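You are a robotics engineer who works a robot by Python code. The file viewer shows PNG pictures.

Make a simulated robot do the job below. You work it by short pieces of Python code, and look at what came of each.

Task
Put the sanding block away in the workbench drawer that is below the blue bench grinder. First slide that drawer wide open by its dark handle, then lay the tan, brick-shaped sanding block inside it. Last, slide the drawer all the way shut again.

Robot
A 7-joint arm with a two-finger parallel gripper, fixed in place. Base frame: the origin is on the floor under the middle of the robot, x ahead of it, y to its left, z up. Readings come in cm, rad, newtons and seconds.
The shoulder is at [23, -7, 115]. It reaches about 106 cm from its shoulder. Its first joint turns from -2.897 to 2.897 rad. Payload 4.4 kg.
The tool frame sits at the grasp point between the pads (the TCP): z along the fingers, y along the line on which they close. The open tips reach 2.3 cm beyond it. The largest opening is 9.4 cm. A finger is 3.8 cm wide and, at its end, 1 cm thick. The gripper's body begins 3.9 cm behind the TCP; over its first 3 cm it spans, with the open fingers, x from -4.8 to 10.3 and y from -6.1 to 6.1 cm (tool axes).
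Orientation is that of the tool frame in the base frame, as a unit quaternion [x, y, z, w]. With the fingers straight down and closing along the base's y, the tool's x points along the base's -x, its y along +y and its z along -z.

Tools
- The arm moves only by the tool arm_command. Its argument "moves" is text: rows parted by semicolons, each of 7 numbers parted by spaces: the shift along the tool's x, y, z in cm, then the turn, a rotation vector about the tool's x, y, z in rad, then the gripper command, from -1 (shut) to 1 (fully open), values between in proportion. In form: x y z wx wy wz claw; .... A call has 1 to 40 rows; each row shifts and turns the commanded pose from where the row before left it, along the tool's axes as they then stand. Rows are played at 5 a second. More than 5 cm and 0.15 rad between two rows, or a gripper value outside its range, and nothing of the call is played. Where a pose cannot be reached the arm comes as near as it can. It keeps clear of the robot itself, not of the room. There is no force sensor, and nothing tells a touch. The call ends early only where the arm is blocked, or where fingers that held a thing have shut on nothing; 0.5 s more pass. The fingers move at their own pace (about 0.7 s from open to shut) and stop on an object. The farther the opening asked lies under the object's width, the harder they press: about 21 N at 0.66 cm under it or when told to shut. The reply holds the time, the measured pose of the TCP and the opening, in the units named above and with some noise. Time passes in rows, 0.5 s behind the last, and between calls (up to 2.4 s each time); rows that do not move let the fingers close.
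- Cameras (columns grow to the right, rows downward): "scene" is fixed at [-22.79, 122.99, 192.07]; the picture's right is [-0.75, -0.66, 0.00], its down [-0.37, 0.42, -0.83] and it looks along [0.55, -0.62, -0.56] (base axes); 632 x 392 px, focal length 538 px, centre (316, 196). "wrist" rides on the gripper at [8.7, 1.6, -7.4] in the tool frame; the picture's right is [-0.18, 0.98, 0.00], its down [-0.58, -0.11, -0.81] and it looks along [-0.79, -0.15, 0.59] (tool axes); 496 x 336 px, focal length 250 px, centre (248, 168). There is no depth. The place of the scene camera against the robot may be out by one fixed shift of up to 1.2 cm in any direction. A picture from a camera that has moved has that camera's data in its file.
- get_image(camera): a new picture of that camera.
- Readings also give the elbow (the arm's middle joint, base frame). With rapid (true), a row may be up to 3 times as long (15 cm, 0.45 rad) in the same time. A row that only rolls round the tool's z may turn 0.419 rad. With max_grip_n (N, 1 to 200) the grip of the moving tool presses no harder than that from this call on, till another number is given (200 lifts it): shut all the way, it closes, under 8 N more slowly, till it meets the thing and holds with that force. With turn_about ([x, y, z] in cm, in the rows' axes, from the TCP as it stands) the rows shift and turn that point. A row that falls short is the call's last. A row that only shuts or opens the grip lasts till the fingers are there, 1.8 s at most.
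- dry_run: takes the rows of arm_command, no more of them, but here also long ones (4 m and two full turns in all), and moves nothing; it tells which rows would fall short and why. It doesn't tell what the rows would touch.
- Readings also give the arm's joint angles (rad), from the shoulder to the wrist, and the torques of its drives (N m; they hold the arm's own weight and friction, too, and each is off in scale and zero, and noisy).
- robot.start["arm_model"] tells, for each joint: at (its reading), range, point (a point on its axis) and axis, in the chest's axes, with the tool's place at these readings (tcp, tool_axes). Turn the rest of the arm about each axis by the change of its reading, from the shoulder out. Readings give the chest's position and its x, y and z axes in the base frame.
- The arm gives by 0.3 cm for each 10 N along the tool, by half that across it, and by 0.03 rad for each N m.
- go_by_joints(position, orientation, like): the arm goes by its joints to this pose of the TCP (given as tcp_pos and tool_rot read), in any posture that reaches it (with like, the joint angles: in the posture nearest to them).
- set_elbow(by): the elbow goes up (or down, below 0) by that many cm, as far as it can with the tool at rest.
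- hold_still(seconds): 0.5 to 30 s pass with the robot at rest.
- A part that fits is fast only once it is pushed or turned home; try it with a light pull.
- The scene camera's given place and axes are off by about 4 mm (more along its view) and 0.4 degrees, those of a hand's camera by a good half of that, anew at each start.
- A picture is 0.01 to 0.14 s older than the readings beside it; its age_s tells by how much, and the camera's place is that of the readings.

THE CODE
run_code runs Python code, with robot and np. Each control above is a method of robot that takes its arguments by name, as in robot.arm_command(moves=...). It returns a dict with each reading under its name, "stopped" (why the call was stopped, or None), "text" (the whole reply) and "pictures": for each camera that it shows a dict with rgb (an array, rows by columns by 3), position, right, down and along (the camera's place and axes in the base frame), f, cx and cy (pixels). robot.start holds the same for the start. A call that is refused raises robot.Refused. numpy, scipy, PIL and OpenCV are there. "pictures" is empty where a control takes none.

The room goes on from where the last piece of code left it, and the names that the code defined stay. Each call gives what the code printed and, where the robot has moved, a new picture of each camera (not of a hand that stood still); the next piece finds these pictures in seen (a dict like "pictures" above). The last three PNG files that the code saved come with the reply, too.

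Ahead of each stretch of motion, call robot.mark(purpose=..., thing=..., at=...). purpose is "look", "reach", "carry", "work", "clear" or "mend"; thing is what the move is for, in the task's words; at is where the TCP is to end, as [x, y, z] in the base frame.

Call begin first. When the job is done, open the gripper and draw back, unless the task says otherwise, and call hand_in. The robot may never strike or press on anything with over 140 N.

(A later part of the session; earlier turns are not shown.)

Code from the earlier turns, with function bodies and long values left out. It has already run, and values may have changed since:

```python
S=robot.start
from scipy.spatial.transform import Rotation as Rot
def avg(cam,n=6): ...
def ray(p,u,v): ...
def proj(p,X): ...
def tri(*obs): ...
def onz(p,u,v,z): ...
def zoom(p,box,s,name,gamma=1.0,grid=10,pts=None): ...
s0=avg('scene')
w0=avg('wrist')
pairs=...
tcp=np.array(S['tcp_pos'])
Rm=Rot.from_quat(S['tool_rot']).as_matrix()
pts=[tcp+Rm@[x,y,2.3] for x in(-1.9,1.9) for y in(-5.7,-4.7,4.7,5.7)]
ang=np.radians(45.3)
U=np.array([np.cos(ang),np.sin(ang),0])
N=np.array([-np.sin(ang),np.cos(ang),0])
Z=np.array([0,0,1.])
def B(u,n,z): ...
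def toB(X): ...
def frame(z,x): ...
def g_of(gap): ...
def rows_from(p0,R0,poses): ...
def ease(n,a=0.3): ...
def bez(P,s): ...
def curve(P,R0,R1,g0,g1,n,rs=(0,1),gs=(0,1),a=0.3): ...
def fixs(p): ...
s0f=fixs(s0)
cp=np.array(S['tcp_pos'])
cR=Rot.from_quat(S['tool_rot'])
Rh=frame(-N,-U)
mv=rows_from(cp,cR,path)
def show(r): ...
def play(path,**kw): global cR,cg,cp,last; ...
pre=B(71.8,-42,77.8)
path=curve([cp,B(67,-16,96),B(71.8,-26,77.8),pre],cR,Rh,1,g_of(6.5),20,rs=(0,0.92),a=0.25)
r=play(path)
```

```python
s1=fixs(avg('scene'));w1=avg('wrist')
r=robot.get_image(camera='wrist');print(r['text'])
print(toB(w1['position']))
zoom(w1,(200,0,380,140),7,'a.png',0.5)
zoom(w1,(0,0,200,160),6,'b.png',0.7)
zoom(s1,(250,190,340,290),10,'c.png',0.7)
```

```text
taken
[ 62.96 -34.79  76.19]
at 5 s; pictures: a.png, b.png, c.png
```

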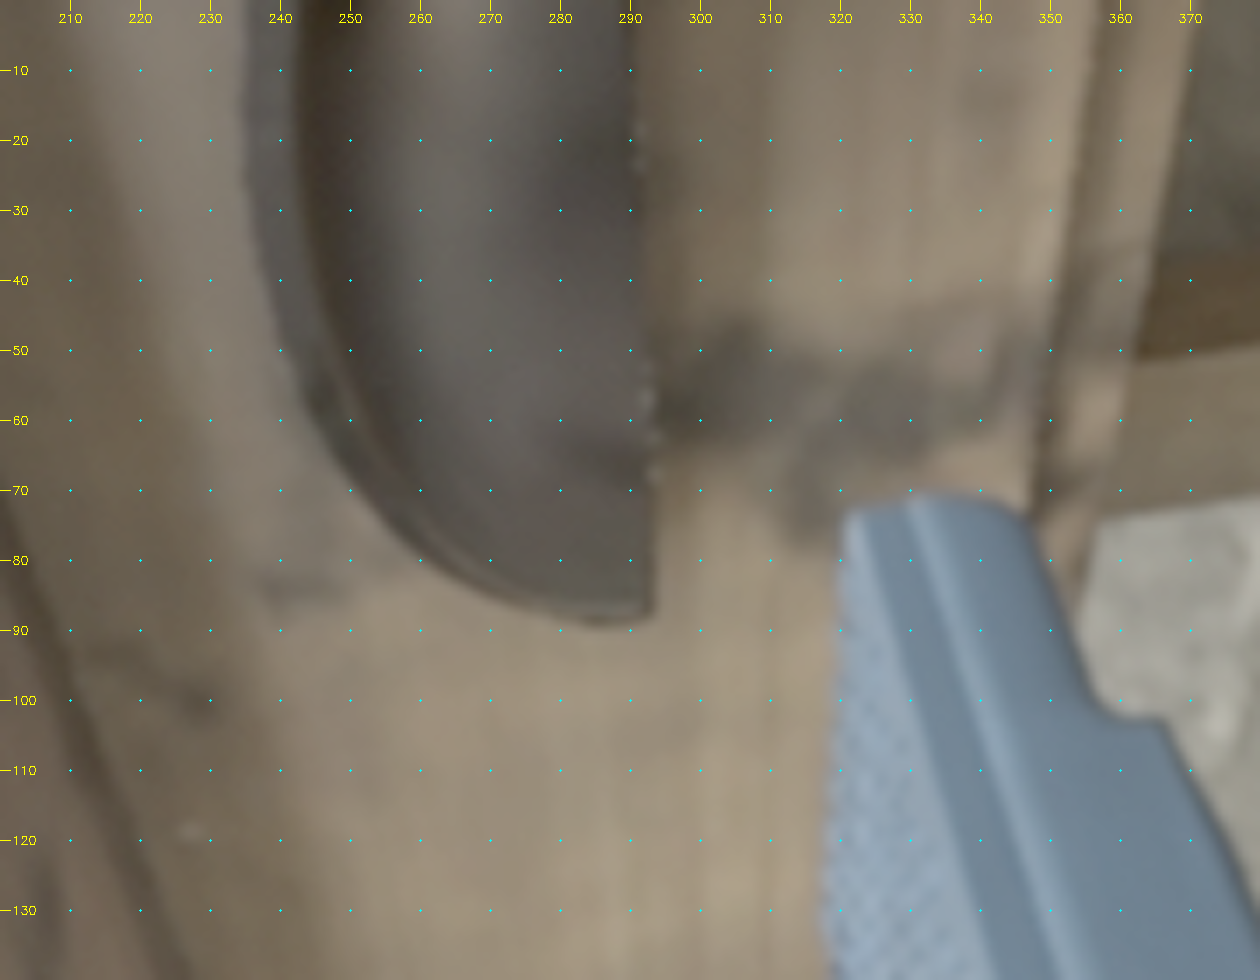

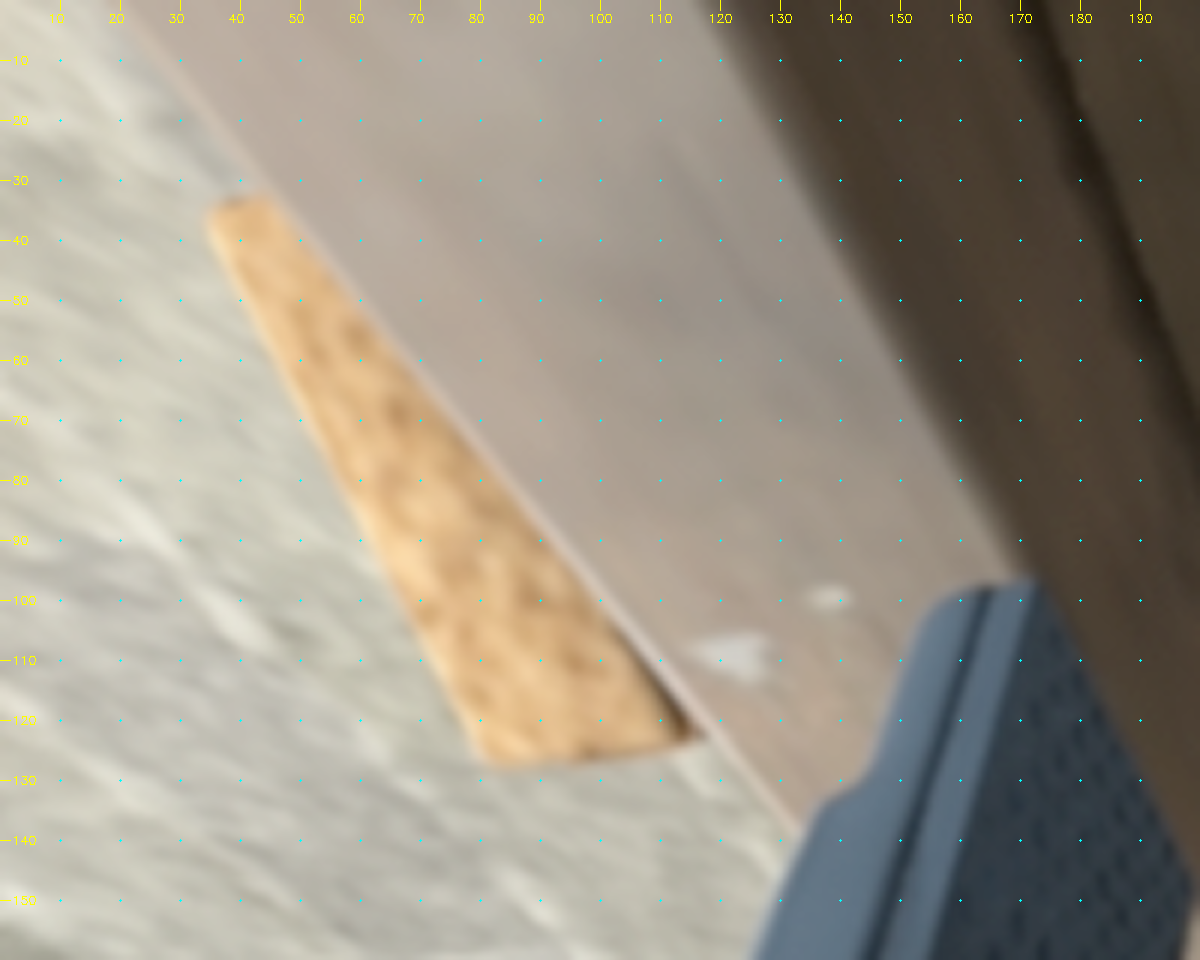

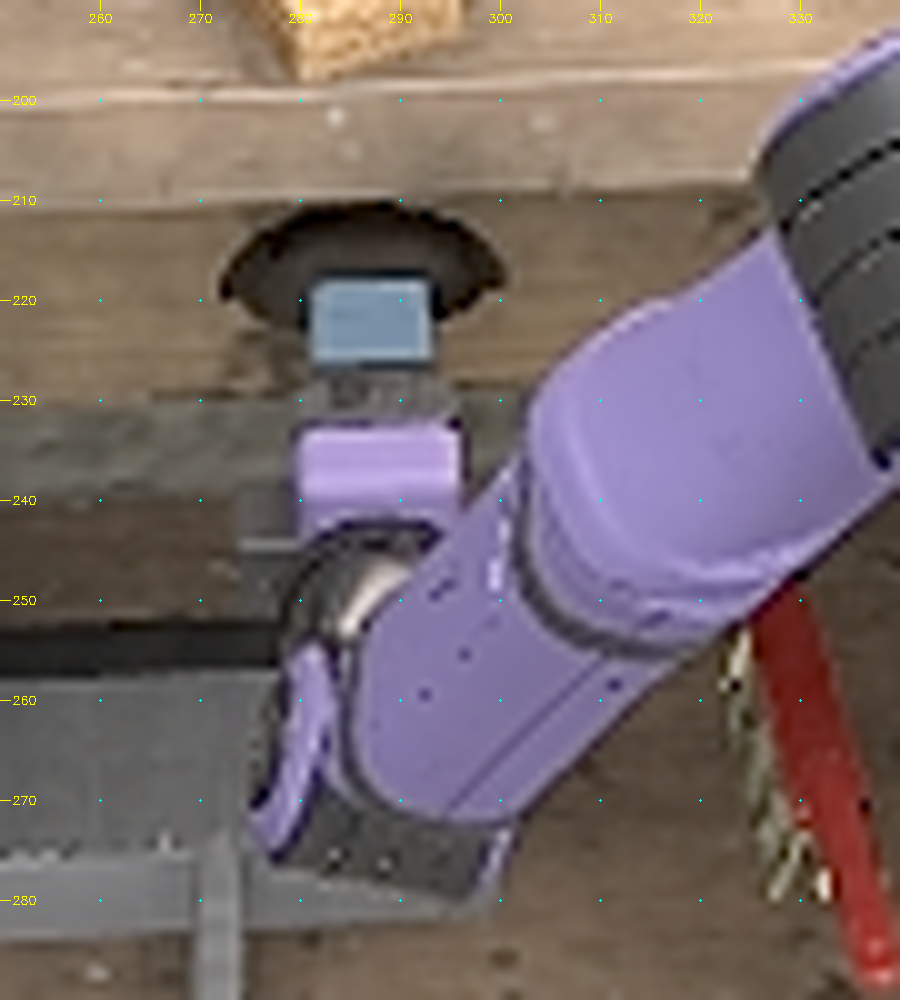

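```python
def onn(p,u,v,n):
    o,d=ray(p,u,v);return o+d*(n-o@N)/(d@N)
o1={'spot1':(122.5,109),'spot3':(138.3,99.5),'bFLtop':(80.5,128),'bFRtop':(33.5,35)}
for k,c in o1.items():
    a,b=pairs[k]
    X,r=tri((s0f,*a),(w0,*b),(w1,*c));print(k,toB(X),r)
    X,r=tri((w0,*b),(w1,*c));print('   ',toB(X),r)
for n in(-51.5,-52,-52.5):
    print(n,'flange top',toB(onn(w1,235,15,n)),toB(onn(w1,236,30,n)),toB(onn(w1,241,48,n)),'dome top',toB(onn(w1,242,15,n)),toB(onn(w1,243,30,n)),'bottom',toB(onn(w1,293,88,n)),toB(onn(w1,291,5,n)))
    print('  drawer bottom',toB(onn(w1,356,5,n)),toB(onn(w1,348,65,n)),'rail bottom',toB(onn(w1,370,5,n)),toB(onn(w1,358,65,n)),'top',toB(onn(w1,175,5,n)),toB(onn(w1,228,138,n)))
    print('  hL',toB(onn(w0,215.3,153.5,n)),toB(onn(s0f,272,219.5,n)),'hR',toB(onn(w0,185.3,141.5,n)),toB(onn(s0f,300.7,218,n)))
    print('  rail bottom',toB(onn(w0,170,123,n)),toB(onn(w0,234,150,n)),toB(onn(s0f,260,230.2,n)),toB(onn(s0f,320,227.8,n)))
```

```text
spot1 [ 72.59 -47.93  86.53] [array([0.2, 0.2]), array([-0.6,  0.4]), array([1.6, 2.5])]
    [ 72.53 -47.86  86.49] [array([-0.7,  0.1]), array([1.3, 2.5])]
spot3 [ 72.09 -47.99  85.1 ] [array([0.3, 0.3]), array([-0.6,  0.6]), array([1.6, 2.4])]
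    [ 72.   -47.87  85.03] [array([-0.6,  0.1]), array([1.2, 2.4])]
bFLtop [ 73.66 -47.78  90.5 ] [array([-0.1,  0.5]), array([-1.6,  0.7]), array([2.1, 4. ])]
    [ 73.64 -47.69  90.39] [array([-1.4,  0.2]), array([2.8, 4.6])]
bFRtop [ 68.1  -50.49  90.5 ] [array([0.3, 0.2]), array([-0.5,  0.4]), array([2.4, 2.9])]
    [ 68.02 -50.4   90.44] [array([-0.5, -0.1]), array([1.5, 2.3])]
-51.5 flange top [ 69.51 -51.5   78.21] [ 70.39 -51.5   78.35] [ 71.61 -51.5   78.28] dome top [ 69.59 -51.5   77.79] [ 70.48 -51.5   77.91] bottom [ 75.51 -51.5   74.94] [ 69.6 -51.5  74.8]
  drawer bottom [ 70.32 -51.5   70.98] [ 74.28 -51.5   70.95] rail bottom [ 70.48 -51.5   70.16] [ 74.41 -51.5   70.24] top [ 68.31 -51.5   81.61] [ 80.08 -51.5   81.37]
  hL [ 76.42 -51.5   76.67] [ 77.01 -51.5   76.56] hR [ 66.63 -51.5   76.73] [ 66.78 -51.5   76.72]
  rail bottom [ 61.2  -51.5   72.29] [ 82.97 -51.5   72.12] [ 81.54 -51.5   71.97] [ 59.84 -51.5   71.95]
-52 flange top [ 69.71 -52.    78.27] [ 70.61 -52.    78.42] [ 71.87 -52.    78.35] dome top [ 69.79 -52.    77.84] [ 70.7  -52.    77.96] bottom [ 75.89 -52.    74.9 ] [ 69.8  -52.    74.76]
  drawer bottom [ 70.54 -52.    70.83] [ 74.62 -52.    70.79] rail bottom [ 70.7  -52.    69.98] [ 74.76 -52.    70.06] top [ 68.47 -52.    81.77] [ 80.59 -52.    81.52]
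  hL [ 76.65 -52.    76.22] [ 77.03 -52.    76.19] hR [ 66.77 -52.    76.28] [ 66.76 -52.    76.35]
  rail bottom [ 61.29 -52.    71.8 ] [ 83.26 -52.    71.63] [ 81.57 -52.    71.58] [ 59.81 -52.    71.56]
-52.5 flange top [ 69.91 -52.5   78.34] [ 70.84 -52.5   78.48] [ 72.13 -52.5   78.41] dome top [ 69.99 -52.5   77.89] [ 70.93 -52.5   78.01] bottom [ 76.26 -52.5   74.86] [ 70.   -52.5   74.72]
  drawer bottom [ 70.76 -52.5   70.67] [ 74.96 -52.5   70.63] rail bottom [ 70.93 -52.5   69.8 ] [ 75.1  -52.5   69.88] top [ 68.63 -52.5   81.93] [ 81.11 -52.5   81.68]
  hL [ 76.88 -52.5   75.77] [ 77.05 -52.5   75.81] hR [ 66.91 -52.5   75.83] [ 66.74 -52.5   75.98]
  rail bottom [ 61.38 -52.5   71.32] [ 83.55 -52.5   71.15] [ 81.6 -52.5  71.2] [ 59.77 -52.5   71.18]
at 5 s; pictures: none, as the robot has not moved
```

```python
from scipy.optimize import least_squares
def adj(p,e):
    M=np.stack([p['right'],p['down'],p['along']],1)
    M2=M@Rot.from_rotvec(e[3:6]).as_matrix()
    q=dict(p);q['position']=np.array(p['position'])+M@e[:3]
    q['right'],q['down'],q['along']=M2.T
    return q
s1r=dict(s1);s1r['position']=s0['position']
views={'s':s0,'w0':w0,'w1':w1}
tracks={k:{'s':a,'w0':b} for k,(a,b) in pairs.items() if k!='spot4'}
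for k,c in o1.items(): tracks[k]['w1']=c
tracks['hL']['w1']=(293.3,89)
tracks['redtip']={'s':(337.8,287),'w0':(156.5,55.5)}
tracks['pan']={'s':(271.7,292.5),'w0':(219,87.5)}
tracks['paper']={'s':(380,183.5),'w0':(51,135.7)}
tracks['gapbot']={'s':(376.5,222.7),'w0':(84.5,88.3)}
# camera in tool frame (nominal)
R0=Rot.from_quat(S['tool_rot']);T0=np.array(S['tcp_pos'])
wt={'position':np.array([8.7,1.6,-7.4]),'right':R0.inv().apply(w0['right']),'down':R0.inv().apply(w0['down']),'along':R0.inv().apply(w0['along']),'f':w0['f'],'cx':248,'cy':168}
print(R0.inv().apply(w0['position']-T0),wt)
keys=list(tracks)
X0=np.array([tri(*[(views[v],*uv) for v,uv in tracks[k].items()])[0] for k in keys])
def res(x):
    es,ew=x[:6],x[6:12];dg,dz=x[12:14];X=x[14:].reshape(-1,3)
    V={k:adj(p,es if k[0]=='s' else ew) for k,p in views.items()}
    r=[es[:3]/0.7,es[3:]/0.006,ew[:3]/0.22,ew[3:]/0.0035,[dg/0.2,dz/0.1]]
    for k,P in zip(keys,X):
        for v,uv in tracks[k].items():
            sg={'s':0.5,'w0':0.6}.get(v,1.2)*(0.6 if k.startswith('spot') else 1)
            r.append((proj(V[v],P)-uv)/sg)
    c=adj(wt,ew)
    for P,uv in [((1.9,-4.715-dg),(145.3,100.5)),((-1.9,-4.715-dg),(177,150.5)),((1.9,4.715+dg),(356,69)),((-1.9,4.715+dg),(346,128)),((1.9,-3.28-dg),(172.5,96)),((1.9,3.28+dg),(320.5,73.5))]:
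        r.append((proj(c,[*P,2.3+dz])-uv)/2.5)
    for P,uv in [((1.9,-4.715-dg),(366.3,197.3)),((-1.9,-4.715-dg),(354,191.3)),((1.9,5.715+dg),(339.7,216.3)),((-1.9,5.715+dg),(327.3,210))]:
        r.append((proj(V['s'],T0+R0.apply([*P,2.3+dz]))-uv)/0.8)
    r.append((proj(V['s'],pre+Rh.apply([0,-4.2-dg,2.3+dz]))-(287,218))/0.8)
    i=keys.index
    r.append([(X[i('hL'),2]-X[i('hR'),2])/0.1,(X[i('bFLtop'),2]-X[i('bBLtop'),2])/0.15,(X[i('bFRtop'),2]-X[i('bBRtop'),2])/0.15,(X[i('bFRtop'),2]-X[i('bFLtop'),2])/0.1,(X[i('bFLbot'),2]-X[i('paper'),2])/0.2])
    return np.concatenate([np.ravel(a) for a in r])
sol=least_squares(res,np.r_[np.zeros(14),X0.ravel()],loss='soft_l1')
es,ew=sol.x[:6],sol.x[6:12]
print(es.round(4),ew.round(4),sol.x[12:14],sol.cost)
for k,P in zip(keys,sol.x[14:].reshape(-1,3)):
    print(k,toB(P),[(proj(adj(views[v],es if v=='s' else ew),P)-uv).round(1) for v,uv in tracks[k].items()])
w1a=adj(w1,ew);w0a=adj(w0,ew);s0a=adj(s0,es)
for n in(-52,-52.5,-53):
    print(n,'flange top',toB(onn(w1a,235,15,n)),toB(onn(w1a,236,30,n)),toB(onn(w1a,241,48,n)),'dome top',toB(onn(w1a,243,30,n)),'bottom',toB(onn(w1a,293,88,n)),toB(onn(w1a,291,5,n)))
    print('  rail bottom',toB(onn(w0a,170,123,n)),toB(onn(w0a,234,150,n)),toB(onn(s0a,260,230.2,n)),toB(onn(s0a,320,227.8,n)),toB(onn(w1a,370,5,n)),toB(onn(w1a,356,5,n)))
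```

```text
[ 8.83464235  1.61       -7.31234536] {'position': array([ 8.7,  1.6, -7.4]), 'right': array([-0.18270303,  0.9832    ,  0.0013346 ]), 'down': array([-0.57998584, -0.1066    , -0.80766159]), 'along': array([-0.79388081, -0.1484    ,  0.58961342]), 'f': 250.2, 'cx': 248, 'cy': 168}
[-0.4923  0.0763 -0.2886 -0.0037  0.0027  0.0039] [-7.970e-02  3.300e-02  1.869e-01 -1.000e-04 -3.200e-03 -2.500e-03] [ 0.06586778 -0.03881321] 12.243735020850664
hL [ 77.03 -53.37  75.03] [array([-0.2,  0. ]), array([ 0.3, -0.4]), array([-0.6, -0.5])]
hR [ 66.78 -53.56  75.04] [array([-0.6, -0.1]), array([-0.4, -0.5])]
spot1 [ 72.44 -47.87  86.59] [array([ 0.2, -0.1]), array([-0.1,  0. ]), array([0.1, 0.2])]
spot2 [ 65.39 -47.96  85.9 ] [array([0., 0.]), array([-0. ,  0.1])]
spot3 [ 71.94 -47.92  85.17] [array([0.3, 0.1]), array([0. , 0.2]), array([0.1, 0.1])]
bFLtop [ 73.45 -47.81  90.56] [array([0. , 0.1]), array([-1.4,  0.5]), array([0.1, 0.7])]
bFRtop [ 68.   -50.41  90.57] [array([ 0.1, -0. ]), array([0.2, 0.1]), array([-0. , -0.1])]
bBRtop [ 72.44 -60.38  90.6 ] [array([-0.2, -0.3]), array([-0.1, -0.9])]
bBLtop [ 78.12 -57.79  90.61] [array([-0.3, -0.1]), array([-0.2, -0.7])]
bFLbot [ 73.53 -47.39  88.32] [array([-0. , -0.1]), array([ 0. , -0.1])]
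bFRbot [ 68.08 -51.09  87.84] [array([-0. , -0.3]), array([ 0.1, -0.3])]
redtip [ 51.18 -61.56  31.8 ] [array([0.2, 0.1]), array([0.2, 0.2])]
pan [ 79.12 -61.73  30.38] [array([0.1, 0.1]), array([0.1, 0.3])]
paper [ 38.25 -53.63  88.33] [array([0.4, 0.5]), array([0.1, 0.5])]
gapbot [ 38.72 -53.43  71.41] [array([-0.3,  0. ]), array([-0.2, -0.1])]
-52 flange top [ 69.82 -52.    78.45] [ 70.72 -52.    78.59] [ 71.96 -52.    78.52] dome top [ 70.8  -52.    78.14] bottom [ 75.95 -52.    75.1 ] [ 69.9  -52.    74.95]
  rail bottom [ 61.04 -52.    72.12] [ 82.87 -52.    71.9 ] [ 81.46 -52.    71.46] [ 59.65 -52.    71.33] [ 70.8  -52.    70.21] [ 70.64 -52.    71.05]
-52.5 flange top [ 70.01 -52.5   78.51] [ 70.94 -52.5   78.66] [ 72.22 -52.5   78.58] dome top [ 71.03 -52.5   78.19] bottom [ 76.33 -52.5   75.06] [ 70.1  -52.5   74.91]
  rail bottom [ 61.12 -52.5   71.64] [ 83.15 -52.5   71.42] [ 81.49 -52.5   71.07] [ 59.61 -52.5   70.94] [ 71.03 -52.5   70.03] [ 70.86 -52.5   70.89]
-53 flange top [ 70.21 -53.    78.57] [ 71.16 -53.    78.72] [ 72.48 -53.    78.65] dome top [ 71.25 -53.    78.24] bottom [ 76.7  -53.    75.03] [ 70.3  -53.    74.87]
  rail bottom [ 61.21 -53.    71.15] [ 83.44 -53.    70.93] [ 81.52 -53.    70.68] [ 59.57 -53.    70.55] [ 71.25 -53.    69.85] [ 71.08 -53.    70.74]
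at 5 s; pictures: none, as the robot has not moved
```

```python
tg=B(71.9,-49.3,76.6)
r=play(curve([cp,B(71.9,-45.5,76.6),tg],cR,Rh,cg,g_of(6.0),6,a=0.4))
w2=avg('wrist');w2a=adj(w2,ew)
print(toB(w2['position']))
th=np.linspace(0,np.pi,30)
pts=[B(71.9+5.1*np.cos(t),-53.3,75+3.75*np.sin(t)) for t in th]
zoom(w2a,(160,0,400,220),5,'a.png',0.5,pts=pts)
```

```text
None t 6.8 B [ 71.89 -49.22  77.07] cmd [ 71.9 -49.3  76.6] gap 6.01 rot err [-0.001  0.003 -0.001]
 q [-1.086, 1.621, -0.663, 1.426, -1.103, 0.986, 1.232] tau [0.72, -23.99, -9.54, -1.59, -0.47, 0.68, -0.03] elbow [46.84, 32.67, 109.44]
[ 63.01 -41.87  75.26]
at 7 s; pictures: scene, wrist, a.png
```

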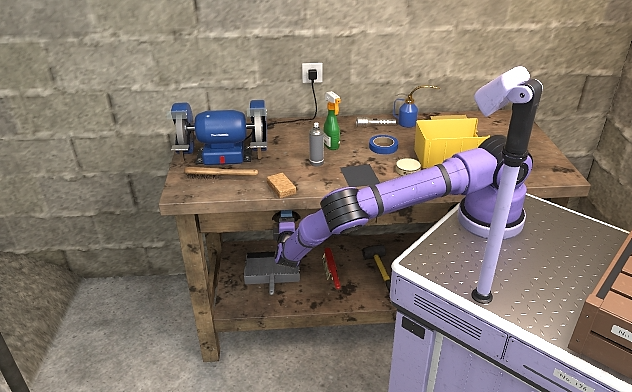

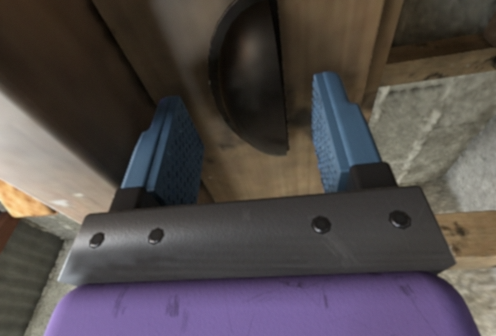

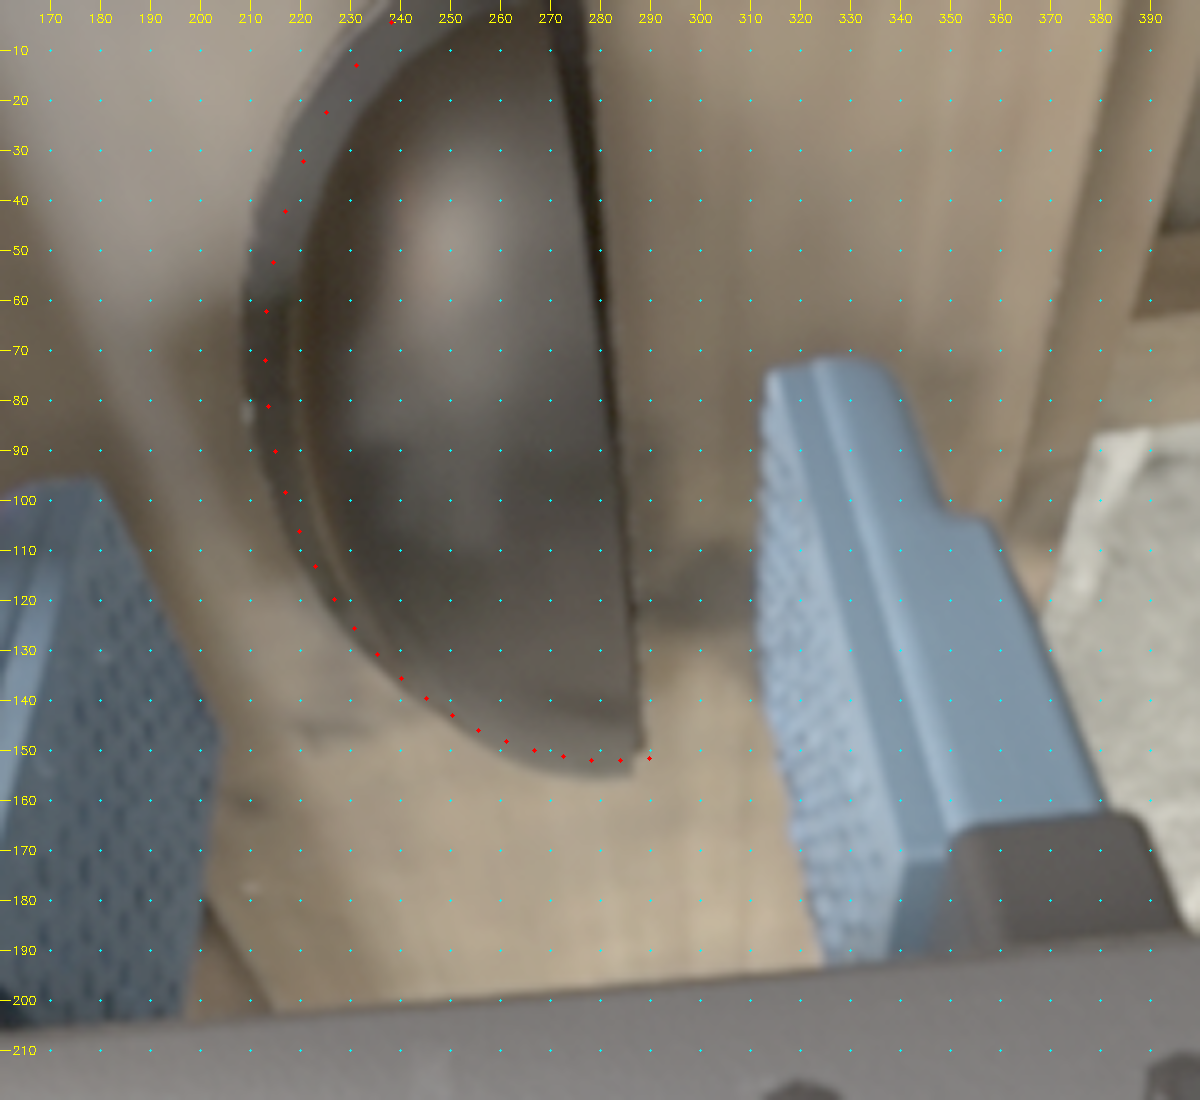

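```python
for a,b in [((227.3,118.7),(210.3,177.4)),((241.5,84),(226,146)),((292,89.5),(286.5,155)),((293.3,87),(289,150)),((122.5,109),(57,197.5))]:
    X,r=tri((w1a,*a),(w2a,*b));print(toB(X),r)
    X,r=tri((w1,*a),(w2,*b));print('  raw',toB(X),r)
for n in (-52.5,-53,-53.5):
    print(n,toB(onn(w2a,218.5,80,n)),toB(onn(w2a,222,100,n)),toB(onn(w2a,209,80,n)),toB(onn(w2a,289,150,n)),toB(onn(w2a,277,5,n)))
zoom(w2,(0,150,120,240),9,'a.png',0.8)
print(last['tcp_pos'],w2['position'],toB(w2['position']-Rh.apply([8.83,1.61,-7.31])),toB(w1['position']-Rh.apply([8.83,1.61,-7.31])))
```

```text
[ 79.55 -53.61  81.62] [array([-0.6, -0.2]), array([0.7, 0.2])]
  raw [ 79.4  -53.52  81.43] [array([-0.7, -0.2]), array([0.9, 0.3])]
[ 75.89 -53.57  79.36] [array([-0.1, -0. ]), array([0.2, 0.1])]
  raw [ 75.74 -53.48  79.17] [array([-0.3, -0.1]), array([0.4, 0.1])]
[ 76.61 -52.72  75.2 ] [array([-0.8, -0. ]), array([1. , 0.1])]
  raw [ 76.47 -52.62  75.02] [array([-1., -0.]), array([1.2, 0.1])]
[ 76.85 -53.33  75.01] [array([-0.5, -0. ]), array([0.6, 0.1])]
  raw [ 76.71 -53.24  74.83] [array([-0.6, -0. ]), array([0.8, 0.1])]
[ 72.53 -48.26  86.98] [array([-2.5, -1.7]), array([3.8, 1.7])]
  raw [ 72.38 -48.19  86.8 ] [array([-2.7, -1.8]), array([4. , 1.7])]
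-52.5 [ 69.99 -52.5   78.13] [ 71.17 -52.5   78.28] [ 69.9  -52.5   78.58] [ 75.84 -52.5   75.08] [ 67.27 -52.5   75.06]
-53 [ 70.31 -53.    78.26] [ 71.55 -53.    78.42] [ 70.22 -53.    78.73] [ 76.44 -53.    75.06] [ 67.46 -53.    75.04]
-53.5 [ 70.63 -53.5   78.39] [ 71.93 -53.5   78.56] [ 70.54 -53.5   78.89] [ 77.04 -53.5   75.05] [ 67.66 -53.5   75.03]
[85.55, 16.48, 77.07] [74.08 15.34 75.26] [ 71.84 -49.18  76.87] [ 71.79 -42.1   77.8 ]
at 7 s; pictures: a.png
```

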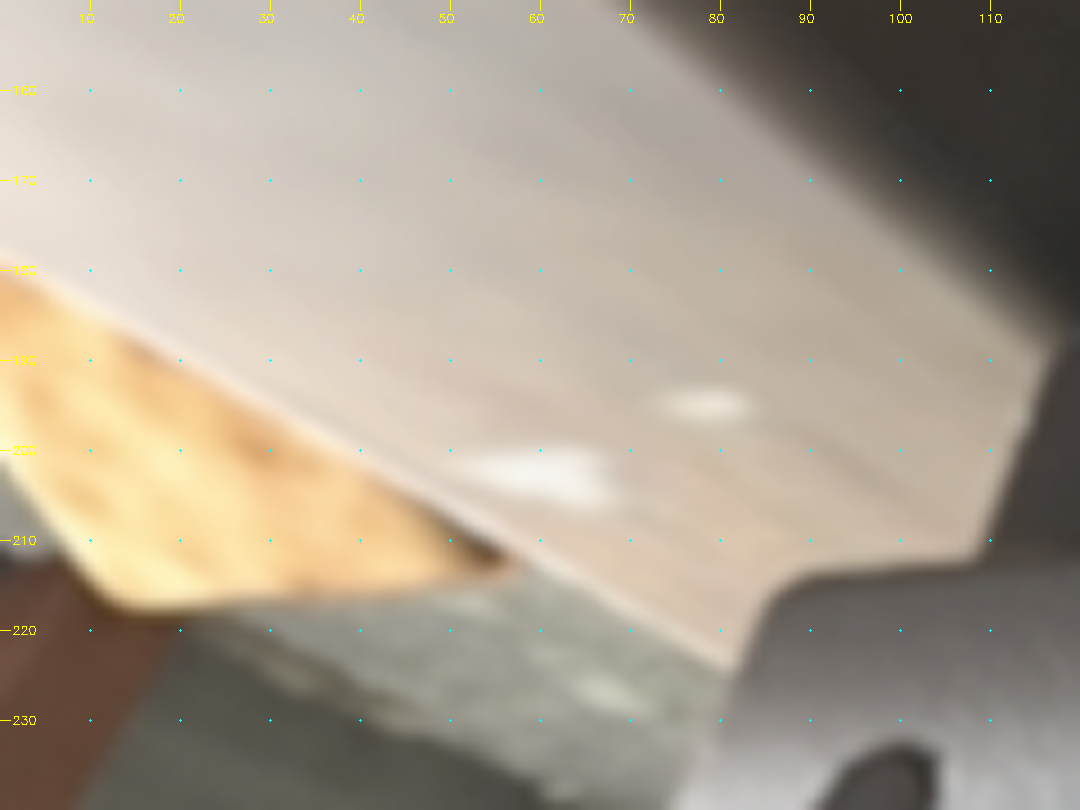

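```python
a=onz(s0a,159.5,204.3,88);b=onz(s0a,590,185,88);print(toB(a),toB(b),np.degrees(np.arctan2(*(a-b)[[1,0]])))
a=onz(w0a,0,97,88);b=onz(w0a,250,189,88);print(toB(a),toB(b),np.degrees(np.arctan2(*(b-a)[[1,0]])))
tg=B(71.95,-50.8,76.65)
path=curve([cp,tg],cR,Rh,cg,g_of(5.0),2,a=0.4)+[(tg,Rh,-1)]
r=play(path)
w3=avg('wrist');w3a=adj(w3,ew)
print(toB(w3['position']-Rh.apply([8.83,1.61,-7.31])))
zoom(w3a,(160,0,400,220),5,'a.png',0.5,pts=pts)
```

```text
[113.89 -47.28  88.  ] [-35.21 -48.09  88.  ] 45.60954242183214
[ 29.95 -47.09  88.  ] [ 86.29 -47.6   88.  ] 44.78082285918065
None t 8.4 B [ 71.85 -50.67  76.99] cmd [ 71.95 -50.8   76.65] gap 3.36 rot err [-0.     0.004 -0.   ]
 q [-1.065, 1.628, -0.675, 1.414, -1.114, 0.972, 1.232] tau [1.41, -23.02, -8.58, -1.77, -0.26, 0.63, -0.03] elbow [47.63, 32.48, 108.97]
[ 71.95 -50.78  76.96]
at 8 s; pictures: scene, wrist, a.png
```

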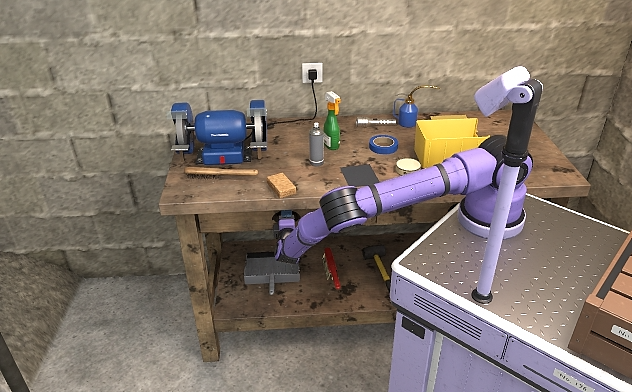

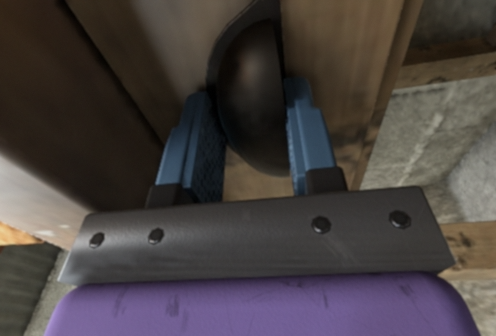

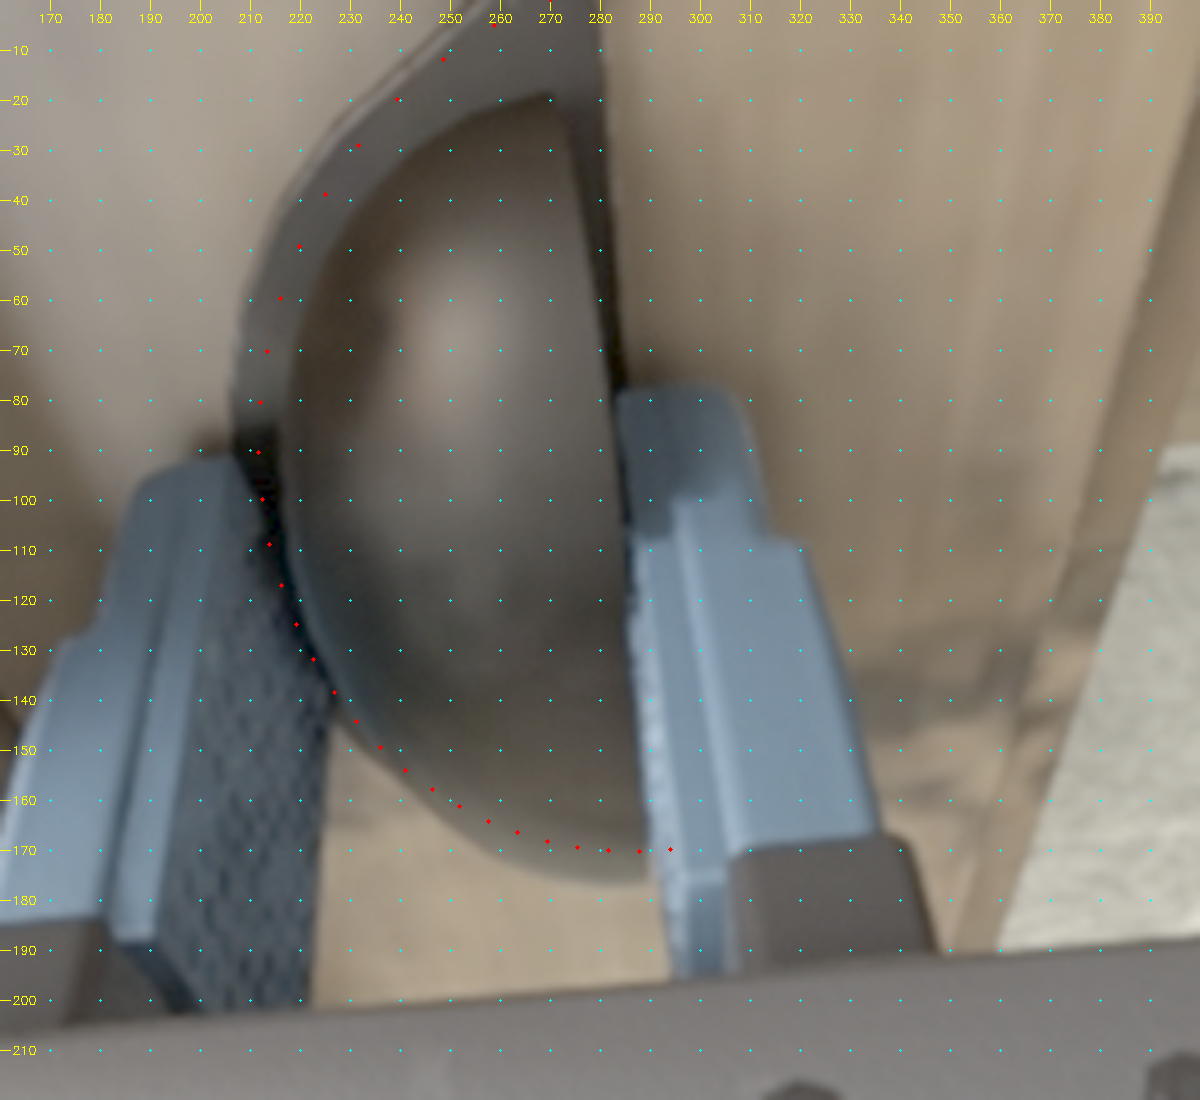

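```python
g0=cp.copy()
print(robot.dry_run(moves='; '.join(['0 0 -4 0 0 0 -1']*10))['text'])
tg=g0+N*22+Z*0.15
robot.mark(purpose='work',thing='drawer below the bench grinder, pulled open by its dark handle',at=(g0+N*30).round(1).tolist())
r=play(curve([cp,tg],cR,Rh,-1,-1,16,a=0.3))
s4=avg('scene');s4a=adj(s4,es)
zoom(s4a,(150,150,430,350),5,'a.png',0.7,grid=20)
```

```text
every row is in reach
None t 12.0 B [ 71.92 -29.13  76.84] cmd [ 71.95 -28.8   76.8 ] gap 3.36 rot err [0.002 0.007 0.002]
 q [-1.312, 1.557, -0.511, 1.419, -0.937, 1.23, 1.154] tau [-5.84, -25.37, -4.47, -2.47, -0.04, 0.95, -0.02] elbow [37.09, 37.79, 112.01]
at 12 s; pictures: scene, wrist, a.png
```

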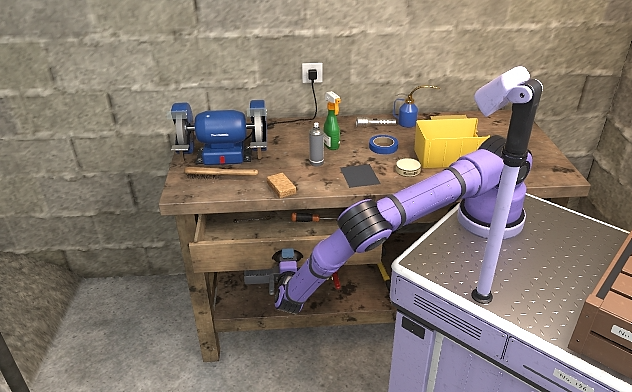

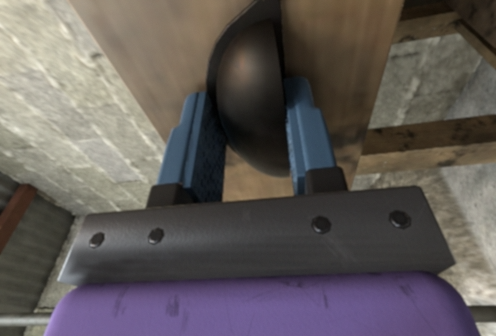

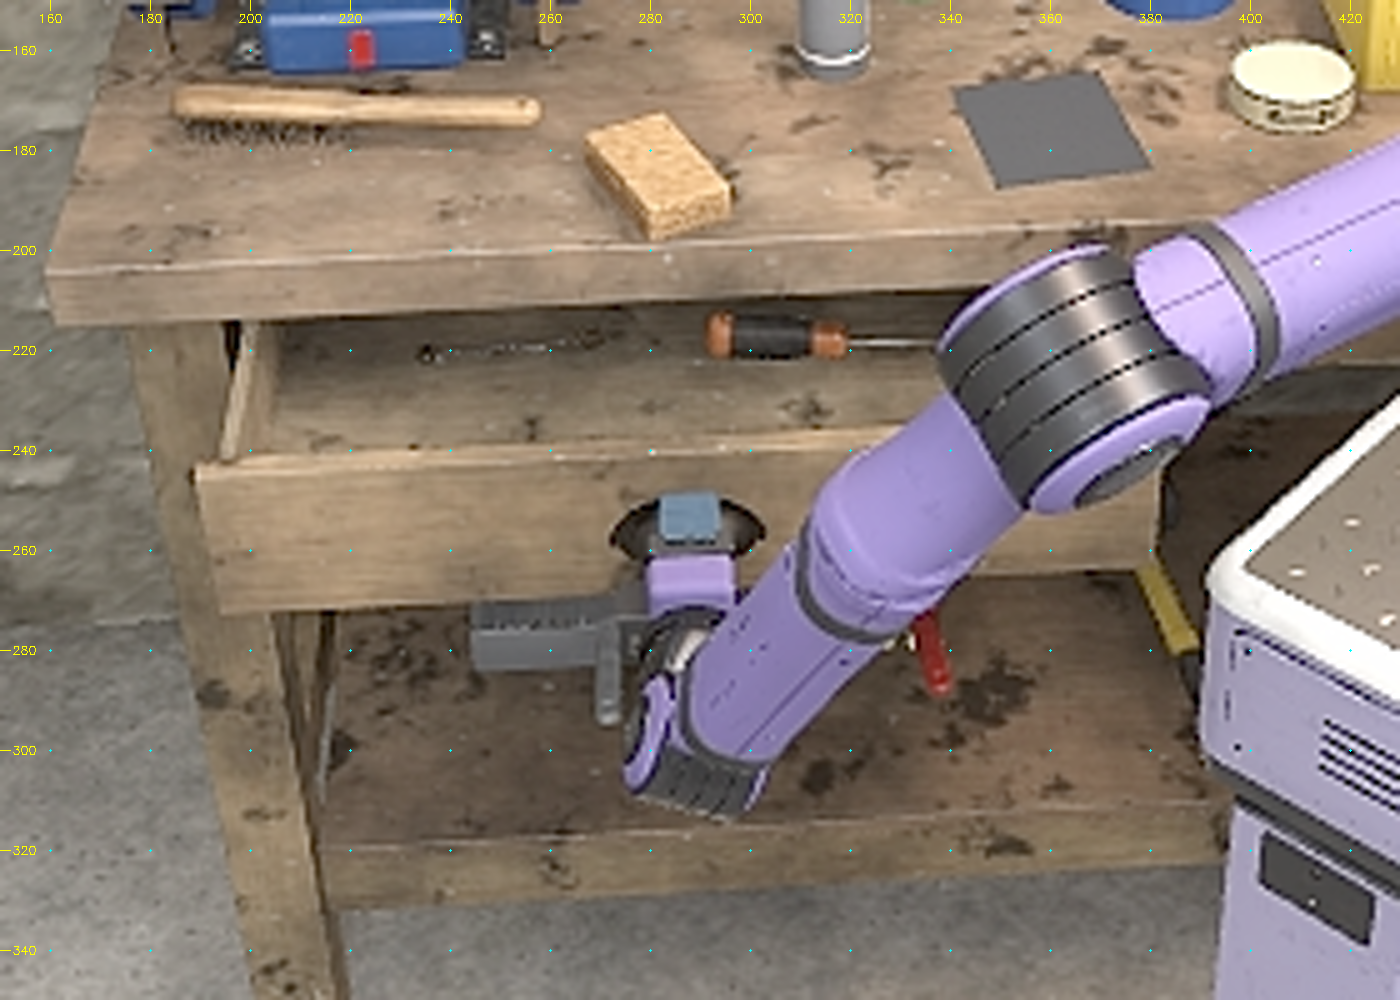

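```python
print('back edge',toB(onz(s0a,290,118.5,88)))
tg=g0+N*29+Z*0.15
r=play(curve([cp,tg],cR,Rh,-1,-1,8,a=0.3))
s5=avg('scene');s5a=adj(s5,es)
zoom(s5a,(150,150,430,350),5,'a.png',0.7,grid=20)
```

```text
back edge [  68.36 -108.19   88.  ]
None t 14.0 B [ 72.05 -22.34  76.95] cmd [ 71.95 -21.8   76.8 ] gap 3.36 rot err [0.002 0.007 0.002]
 q [-1.375, 1.55, -0.464, 1.368, -0.883, 1.33, 1.119] tau [-5.64, -24.34, -2.64, -2.3, 0.52, 0.83, 0.02] elbow [33.92, 38.45, 112.18]
at 14 s; pictures: scene, wrist, a.png
```

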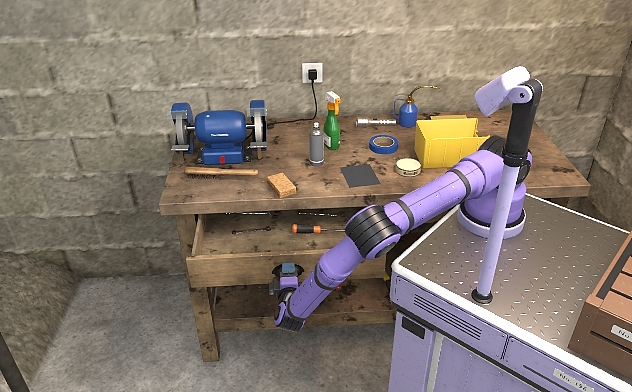

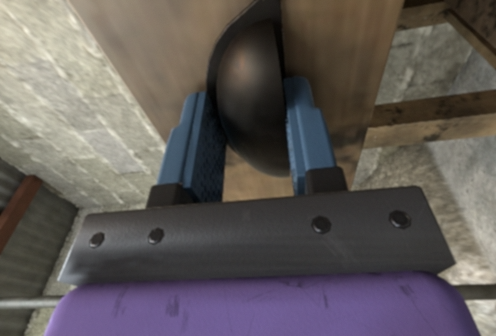

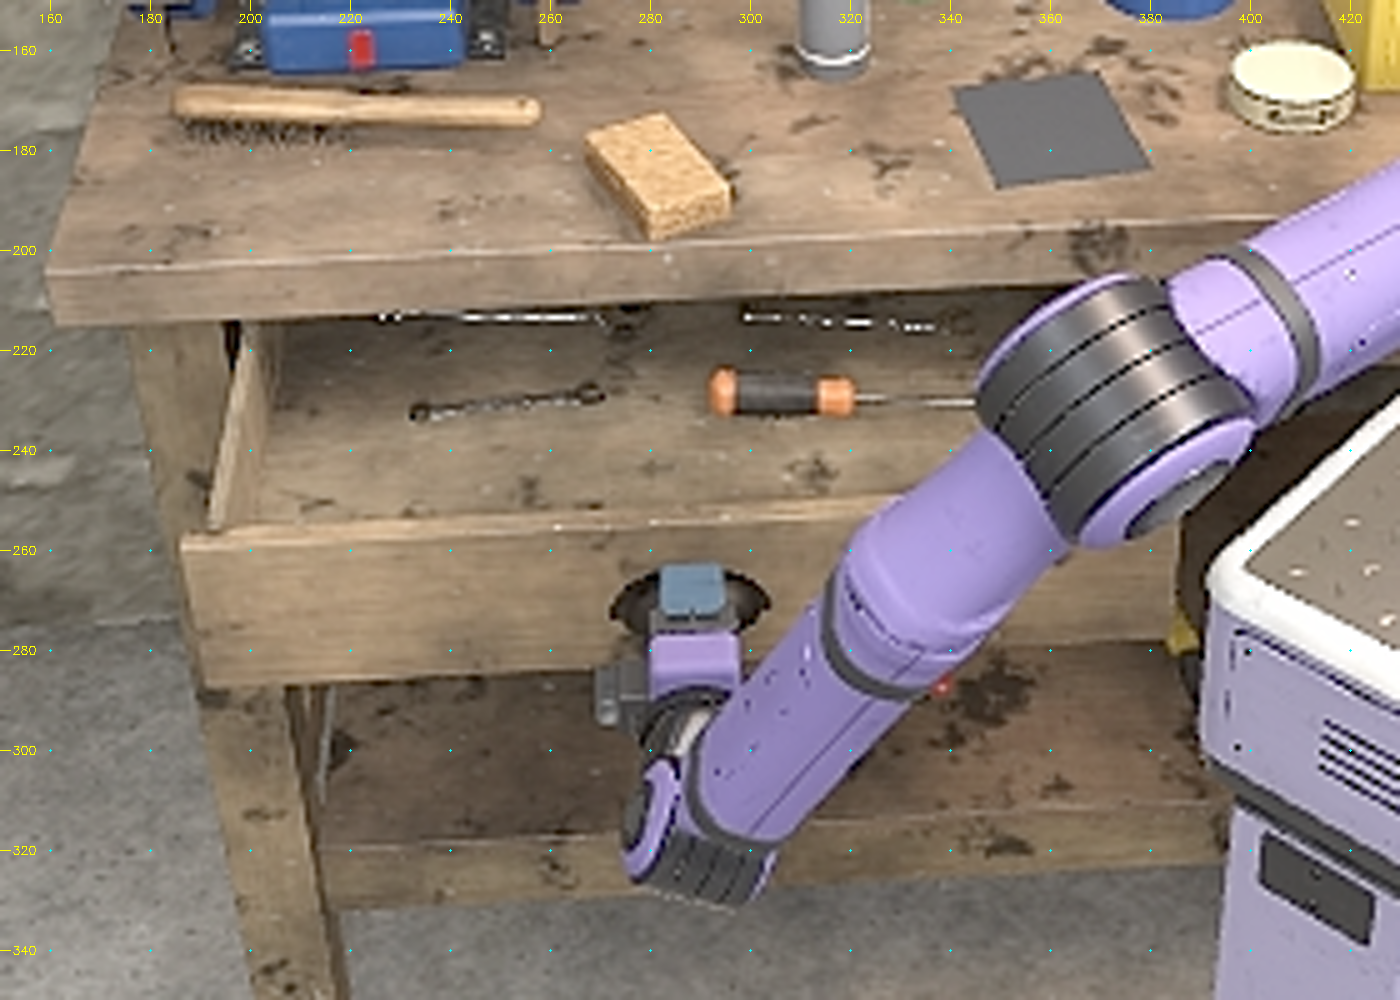

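```python
print('floor',[toB(onz(s5a,*q,72)) for q in [(250,213),(234,232),(268,228),(293,231),(255,255)]])
tg=g0+N*34.5+Z*0.15
r=play(curve([cp,tg],cR,Rh,-1,-1,8,a=0.3))
s5=avg('scene');s5a=adj(s5,es)
zoom(s5a,(150,150,430,350),5,'a.png',0.7,grid=20)
```

```text
floor [array([ 85.33, -62.11,  72.  ]), array([ 90.72, -50.94,  72.  ]), array([ 78.54, -52.39,  72.  ]), array([ 69.55, -49.98,  72.  ]), array([ 82.91, -37.75,  72.  ])]
None t 16.0 B [ 72.05 -16.44  76.8 ] cmd [ 71.95 -16.3   76.8 ] gap 3.36 rot err [0.002 0.007 0.002]
 q [-1.424, 1.553, -0.429, 1.304, -0.841, 1.419, 1.084] tau [-6.07, -25.88, -2.95, -3.42, 0.14, 1.26, 0.01] elbow [31.44, 38.84, 111.87]
at 16 s; pictures: scene, wrist, a.png
```

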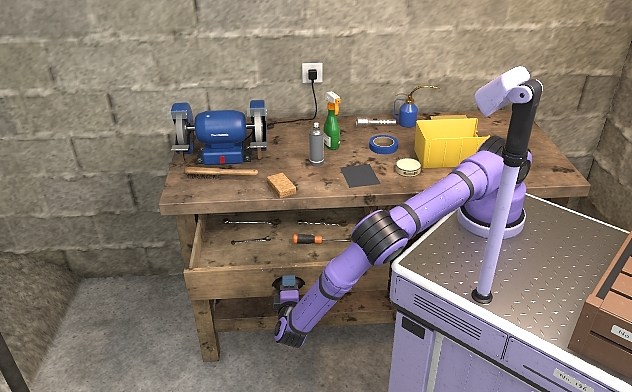

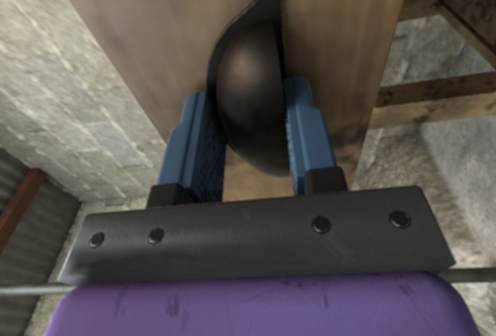

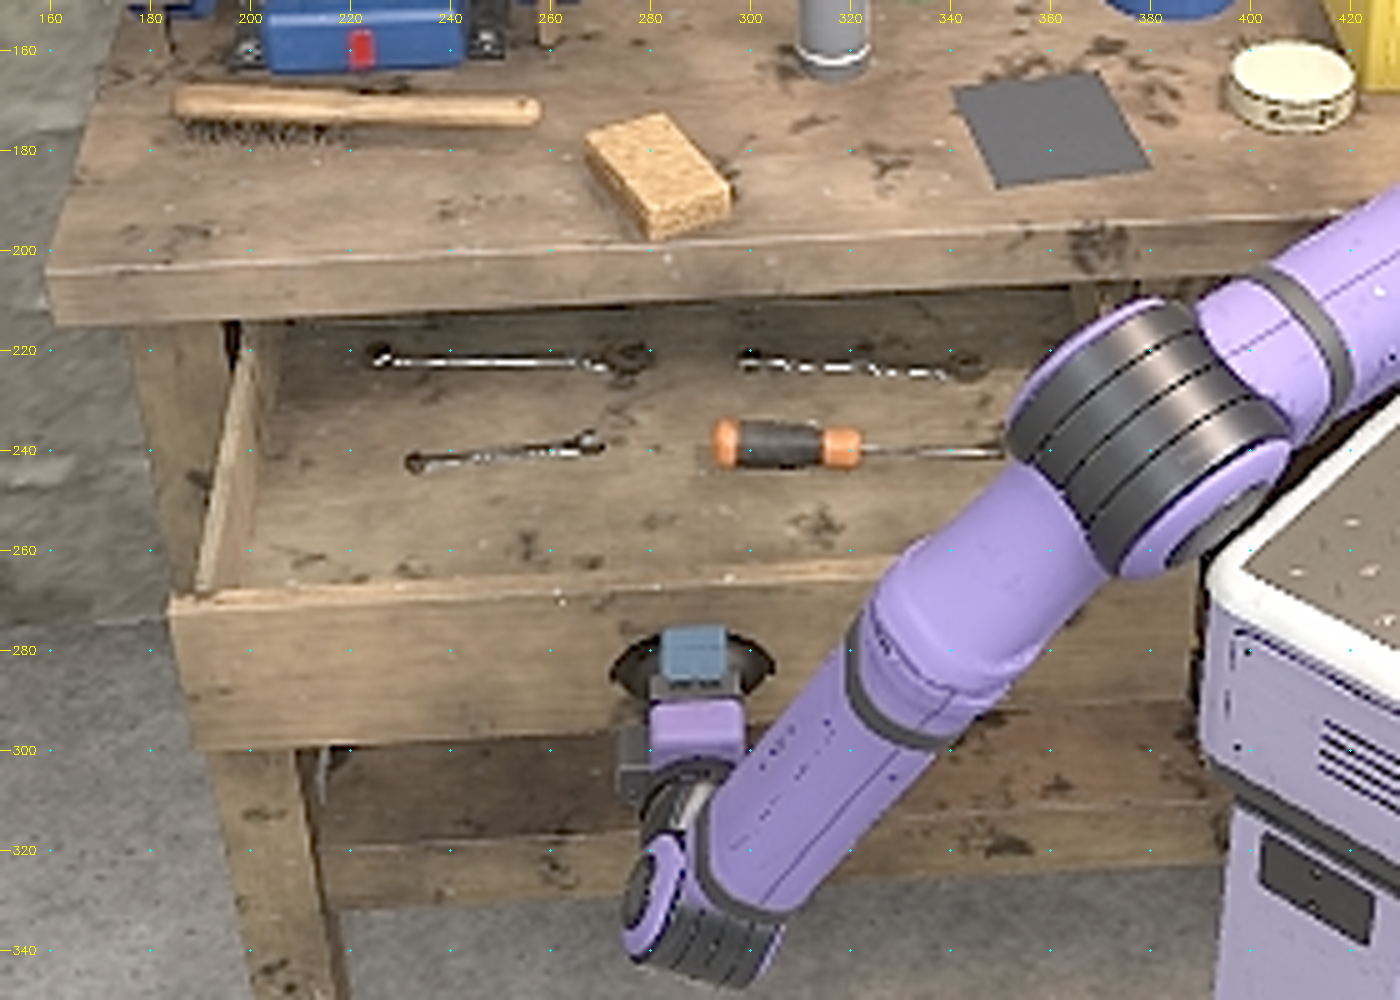

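```python
open_cmd=cp.copy()
def gpts(gap):
    P=[]
    def box(x,y,z):
        for a in np.linspace(*x,4):
            for b in np.linspace(*y,5):
                for c in np.linspace(*z,4): P.append((a,b,c))
    h=gap/2
    for s in(-1,1):
        box((-1.9,1.9),(s*h,s*(h+1)),(0.5,2.3));box((-1.9,1.9),(s*h,s*(h+1.6)),(-3.9,0.5))
    box((-4.8,10.3),(-6.3,6.3),(-6.9,-3.9));box((-5,12),(-8,8),(-13,-6.9));box((-6,6),(-6,6),(-24,-13))
    return np.array(P)
def boxes(face):
    return {'top':((-36,114),(-108,-47.5),(83.3,88.1)),'front':((41,103),(face-2,face),(70.5,82.2)),'cup':((66.7,77.2),(face,face+3),(75,78.9)),
    'floor':((41,103),(face-45,face),(70.5,72)),'sideL':((99,103),(face-45,face),(70.5,82)),'sideR':((41,45),(face-45,face),(70.5,82))}
def clear(path,face,extra=None):
    for i,(p,R,g) in enumerate(path):
        P=gpts((g+1)*4.7) if extra is None else np.r_[gpts(6.2),extra]
        W=p+R.apply(P);Q=np.stack([W@U,W@N,W[:,2]],1);o={}
        for k,b in boxes(face).items():
            b=np.array(b);d=np.linalg.norm(np.maximum(0,np.maximum(b[:,0]-Q,Q-b[:,1])),axis=1).min()
            if d<6:o[k]=round(float(d),1)
        print(i,toB(p),o)
la=B(4.55,-9.98,0);la/=np.linalg.norm(la)
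Rb=frame(-Z,-la)
preb=B(73.0,-54.1,98)
path=[(cp,cR,g_of(6.0))]+curve([cp,B(72,-7,76.8),B(72,-6,84),B(72,-10,104),B(73,-50,108),preb],cR,Rb,g_of(6.0),1,24,rs=(0.1,0.95),gs=(0.3,0.8),a=0.22)
clear(path,-19.2)
print(robot.dry_run(moves=rows_from(cp,cR,path))['text'])
```

```text
0 [ 71.95 -16.3   76.8 ] {'front': 0.6, 'cup': 0.9, 'floor': 1.0}
1 [ 71.95 -15.83  76.81] {'front': 1.1, 'cup': 0.9, 'floor': 1.3}
2 [ 71.96 -14.47  76.93] {'front': 2.4, 'cup': 1.0, 'floor': 2.6}
3 [ 71.97 -12.42  77.58] {'front': 4.5, 'cup': 1.5, 'floor': 4.7}
4 [ 71.99 -10.48  79.46] {'cup': 3.4}
5 [72.01 -9.86 82.45] {'cup': 4.2}
6 [ 72.05 -10.54  85.54] {'cup': 4.6}
7 [ 72.09 -11.98  88.37] {'front': 6.0, 'cup': 5.8}
8 [ 72.13 -13.9   90.89] {'front': 6.0}
9 [ 72.19 -16.15  93.13] {}
10 [ 72.24 -18.64  95.1 ] {}
11 [ 72.3  -21.31  96.82] {}
12 [ 72.37 -24.12  98.3 ] {}
13 [ 72.43 -27.03  99.56] {}
14 [ 72.5  -30.03 100.6 ] {}
15 [ 72.57 -33.1  101.43] {}
16 [ 72.64 -36.22 102.03] {}
17 [ 72.71 -39.37 102.39] {}
18 [ 72.78 -42.54 102.5 ] {}
19 [ 72.85 -45.71 102.29] {}
20 [ 72.91 -48.74 101.71] {}
21 [ 72.96 -51.3  100.73] {}
22 [ 72.99 -53.05  99.5 ] {}
23 [ 73.   -53.9   98.42] {}
24 [ 73.  -54.1  98. ] {}
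every row is in reach
at 16 s; pictures: scene, wrist
```

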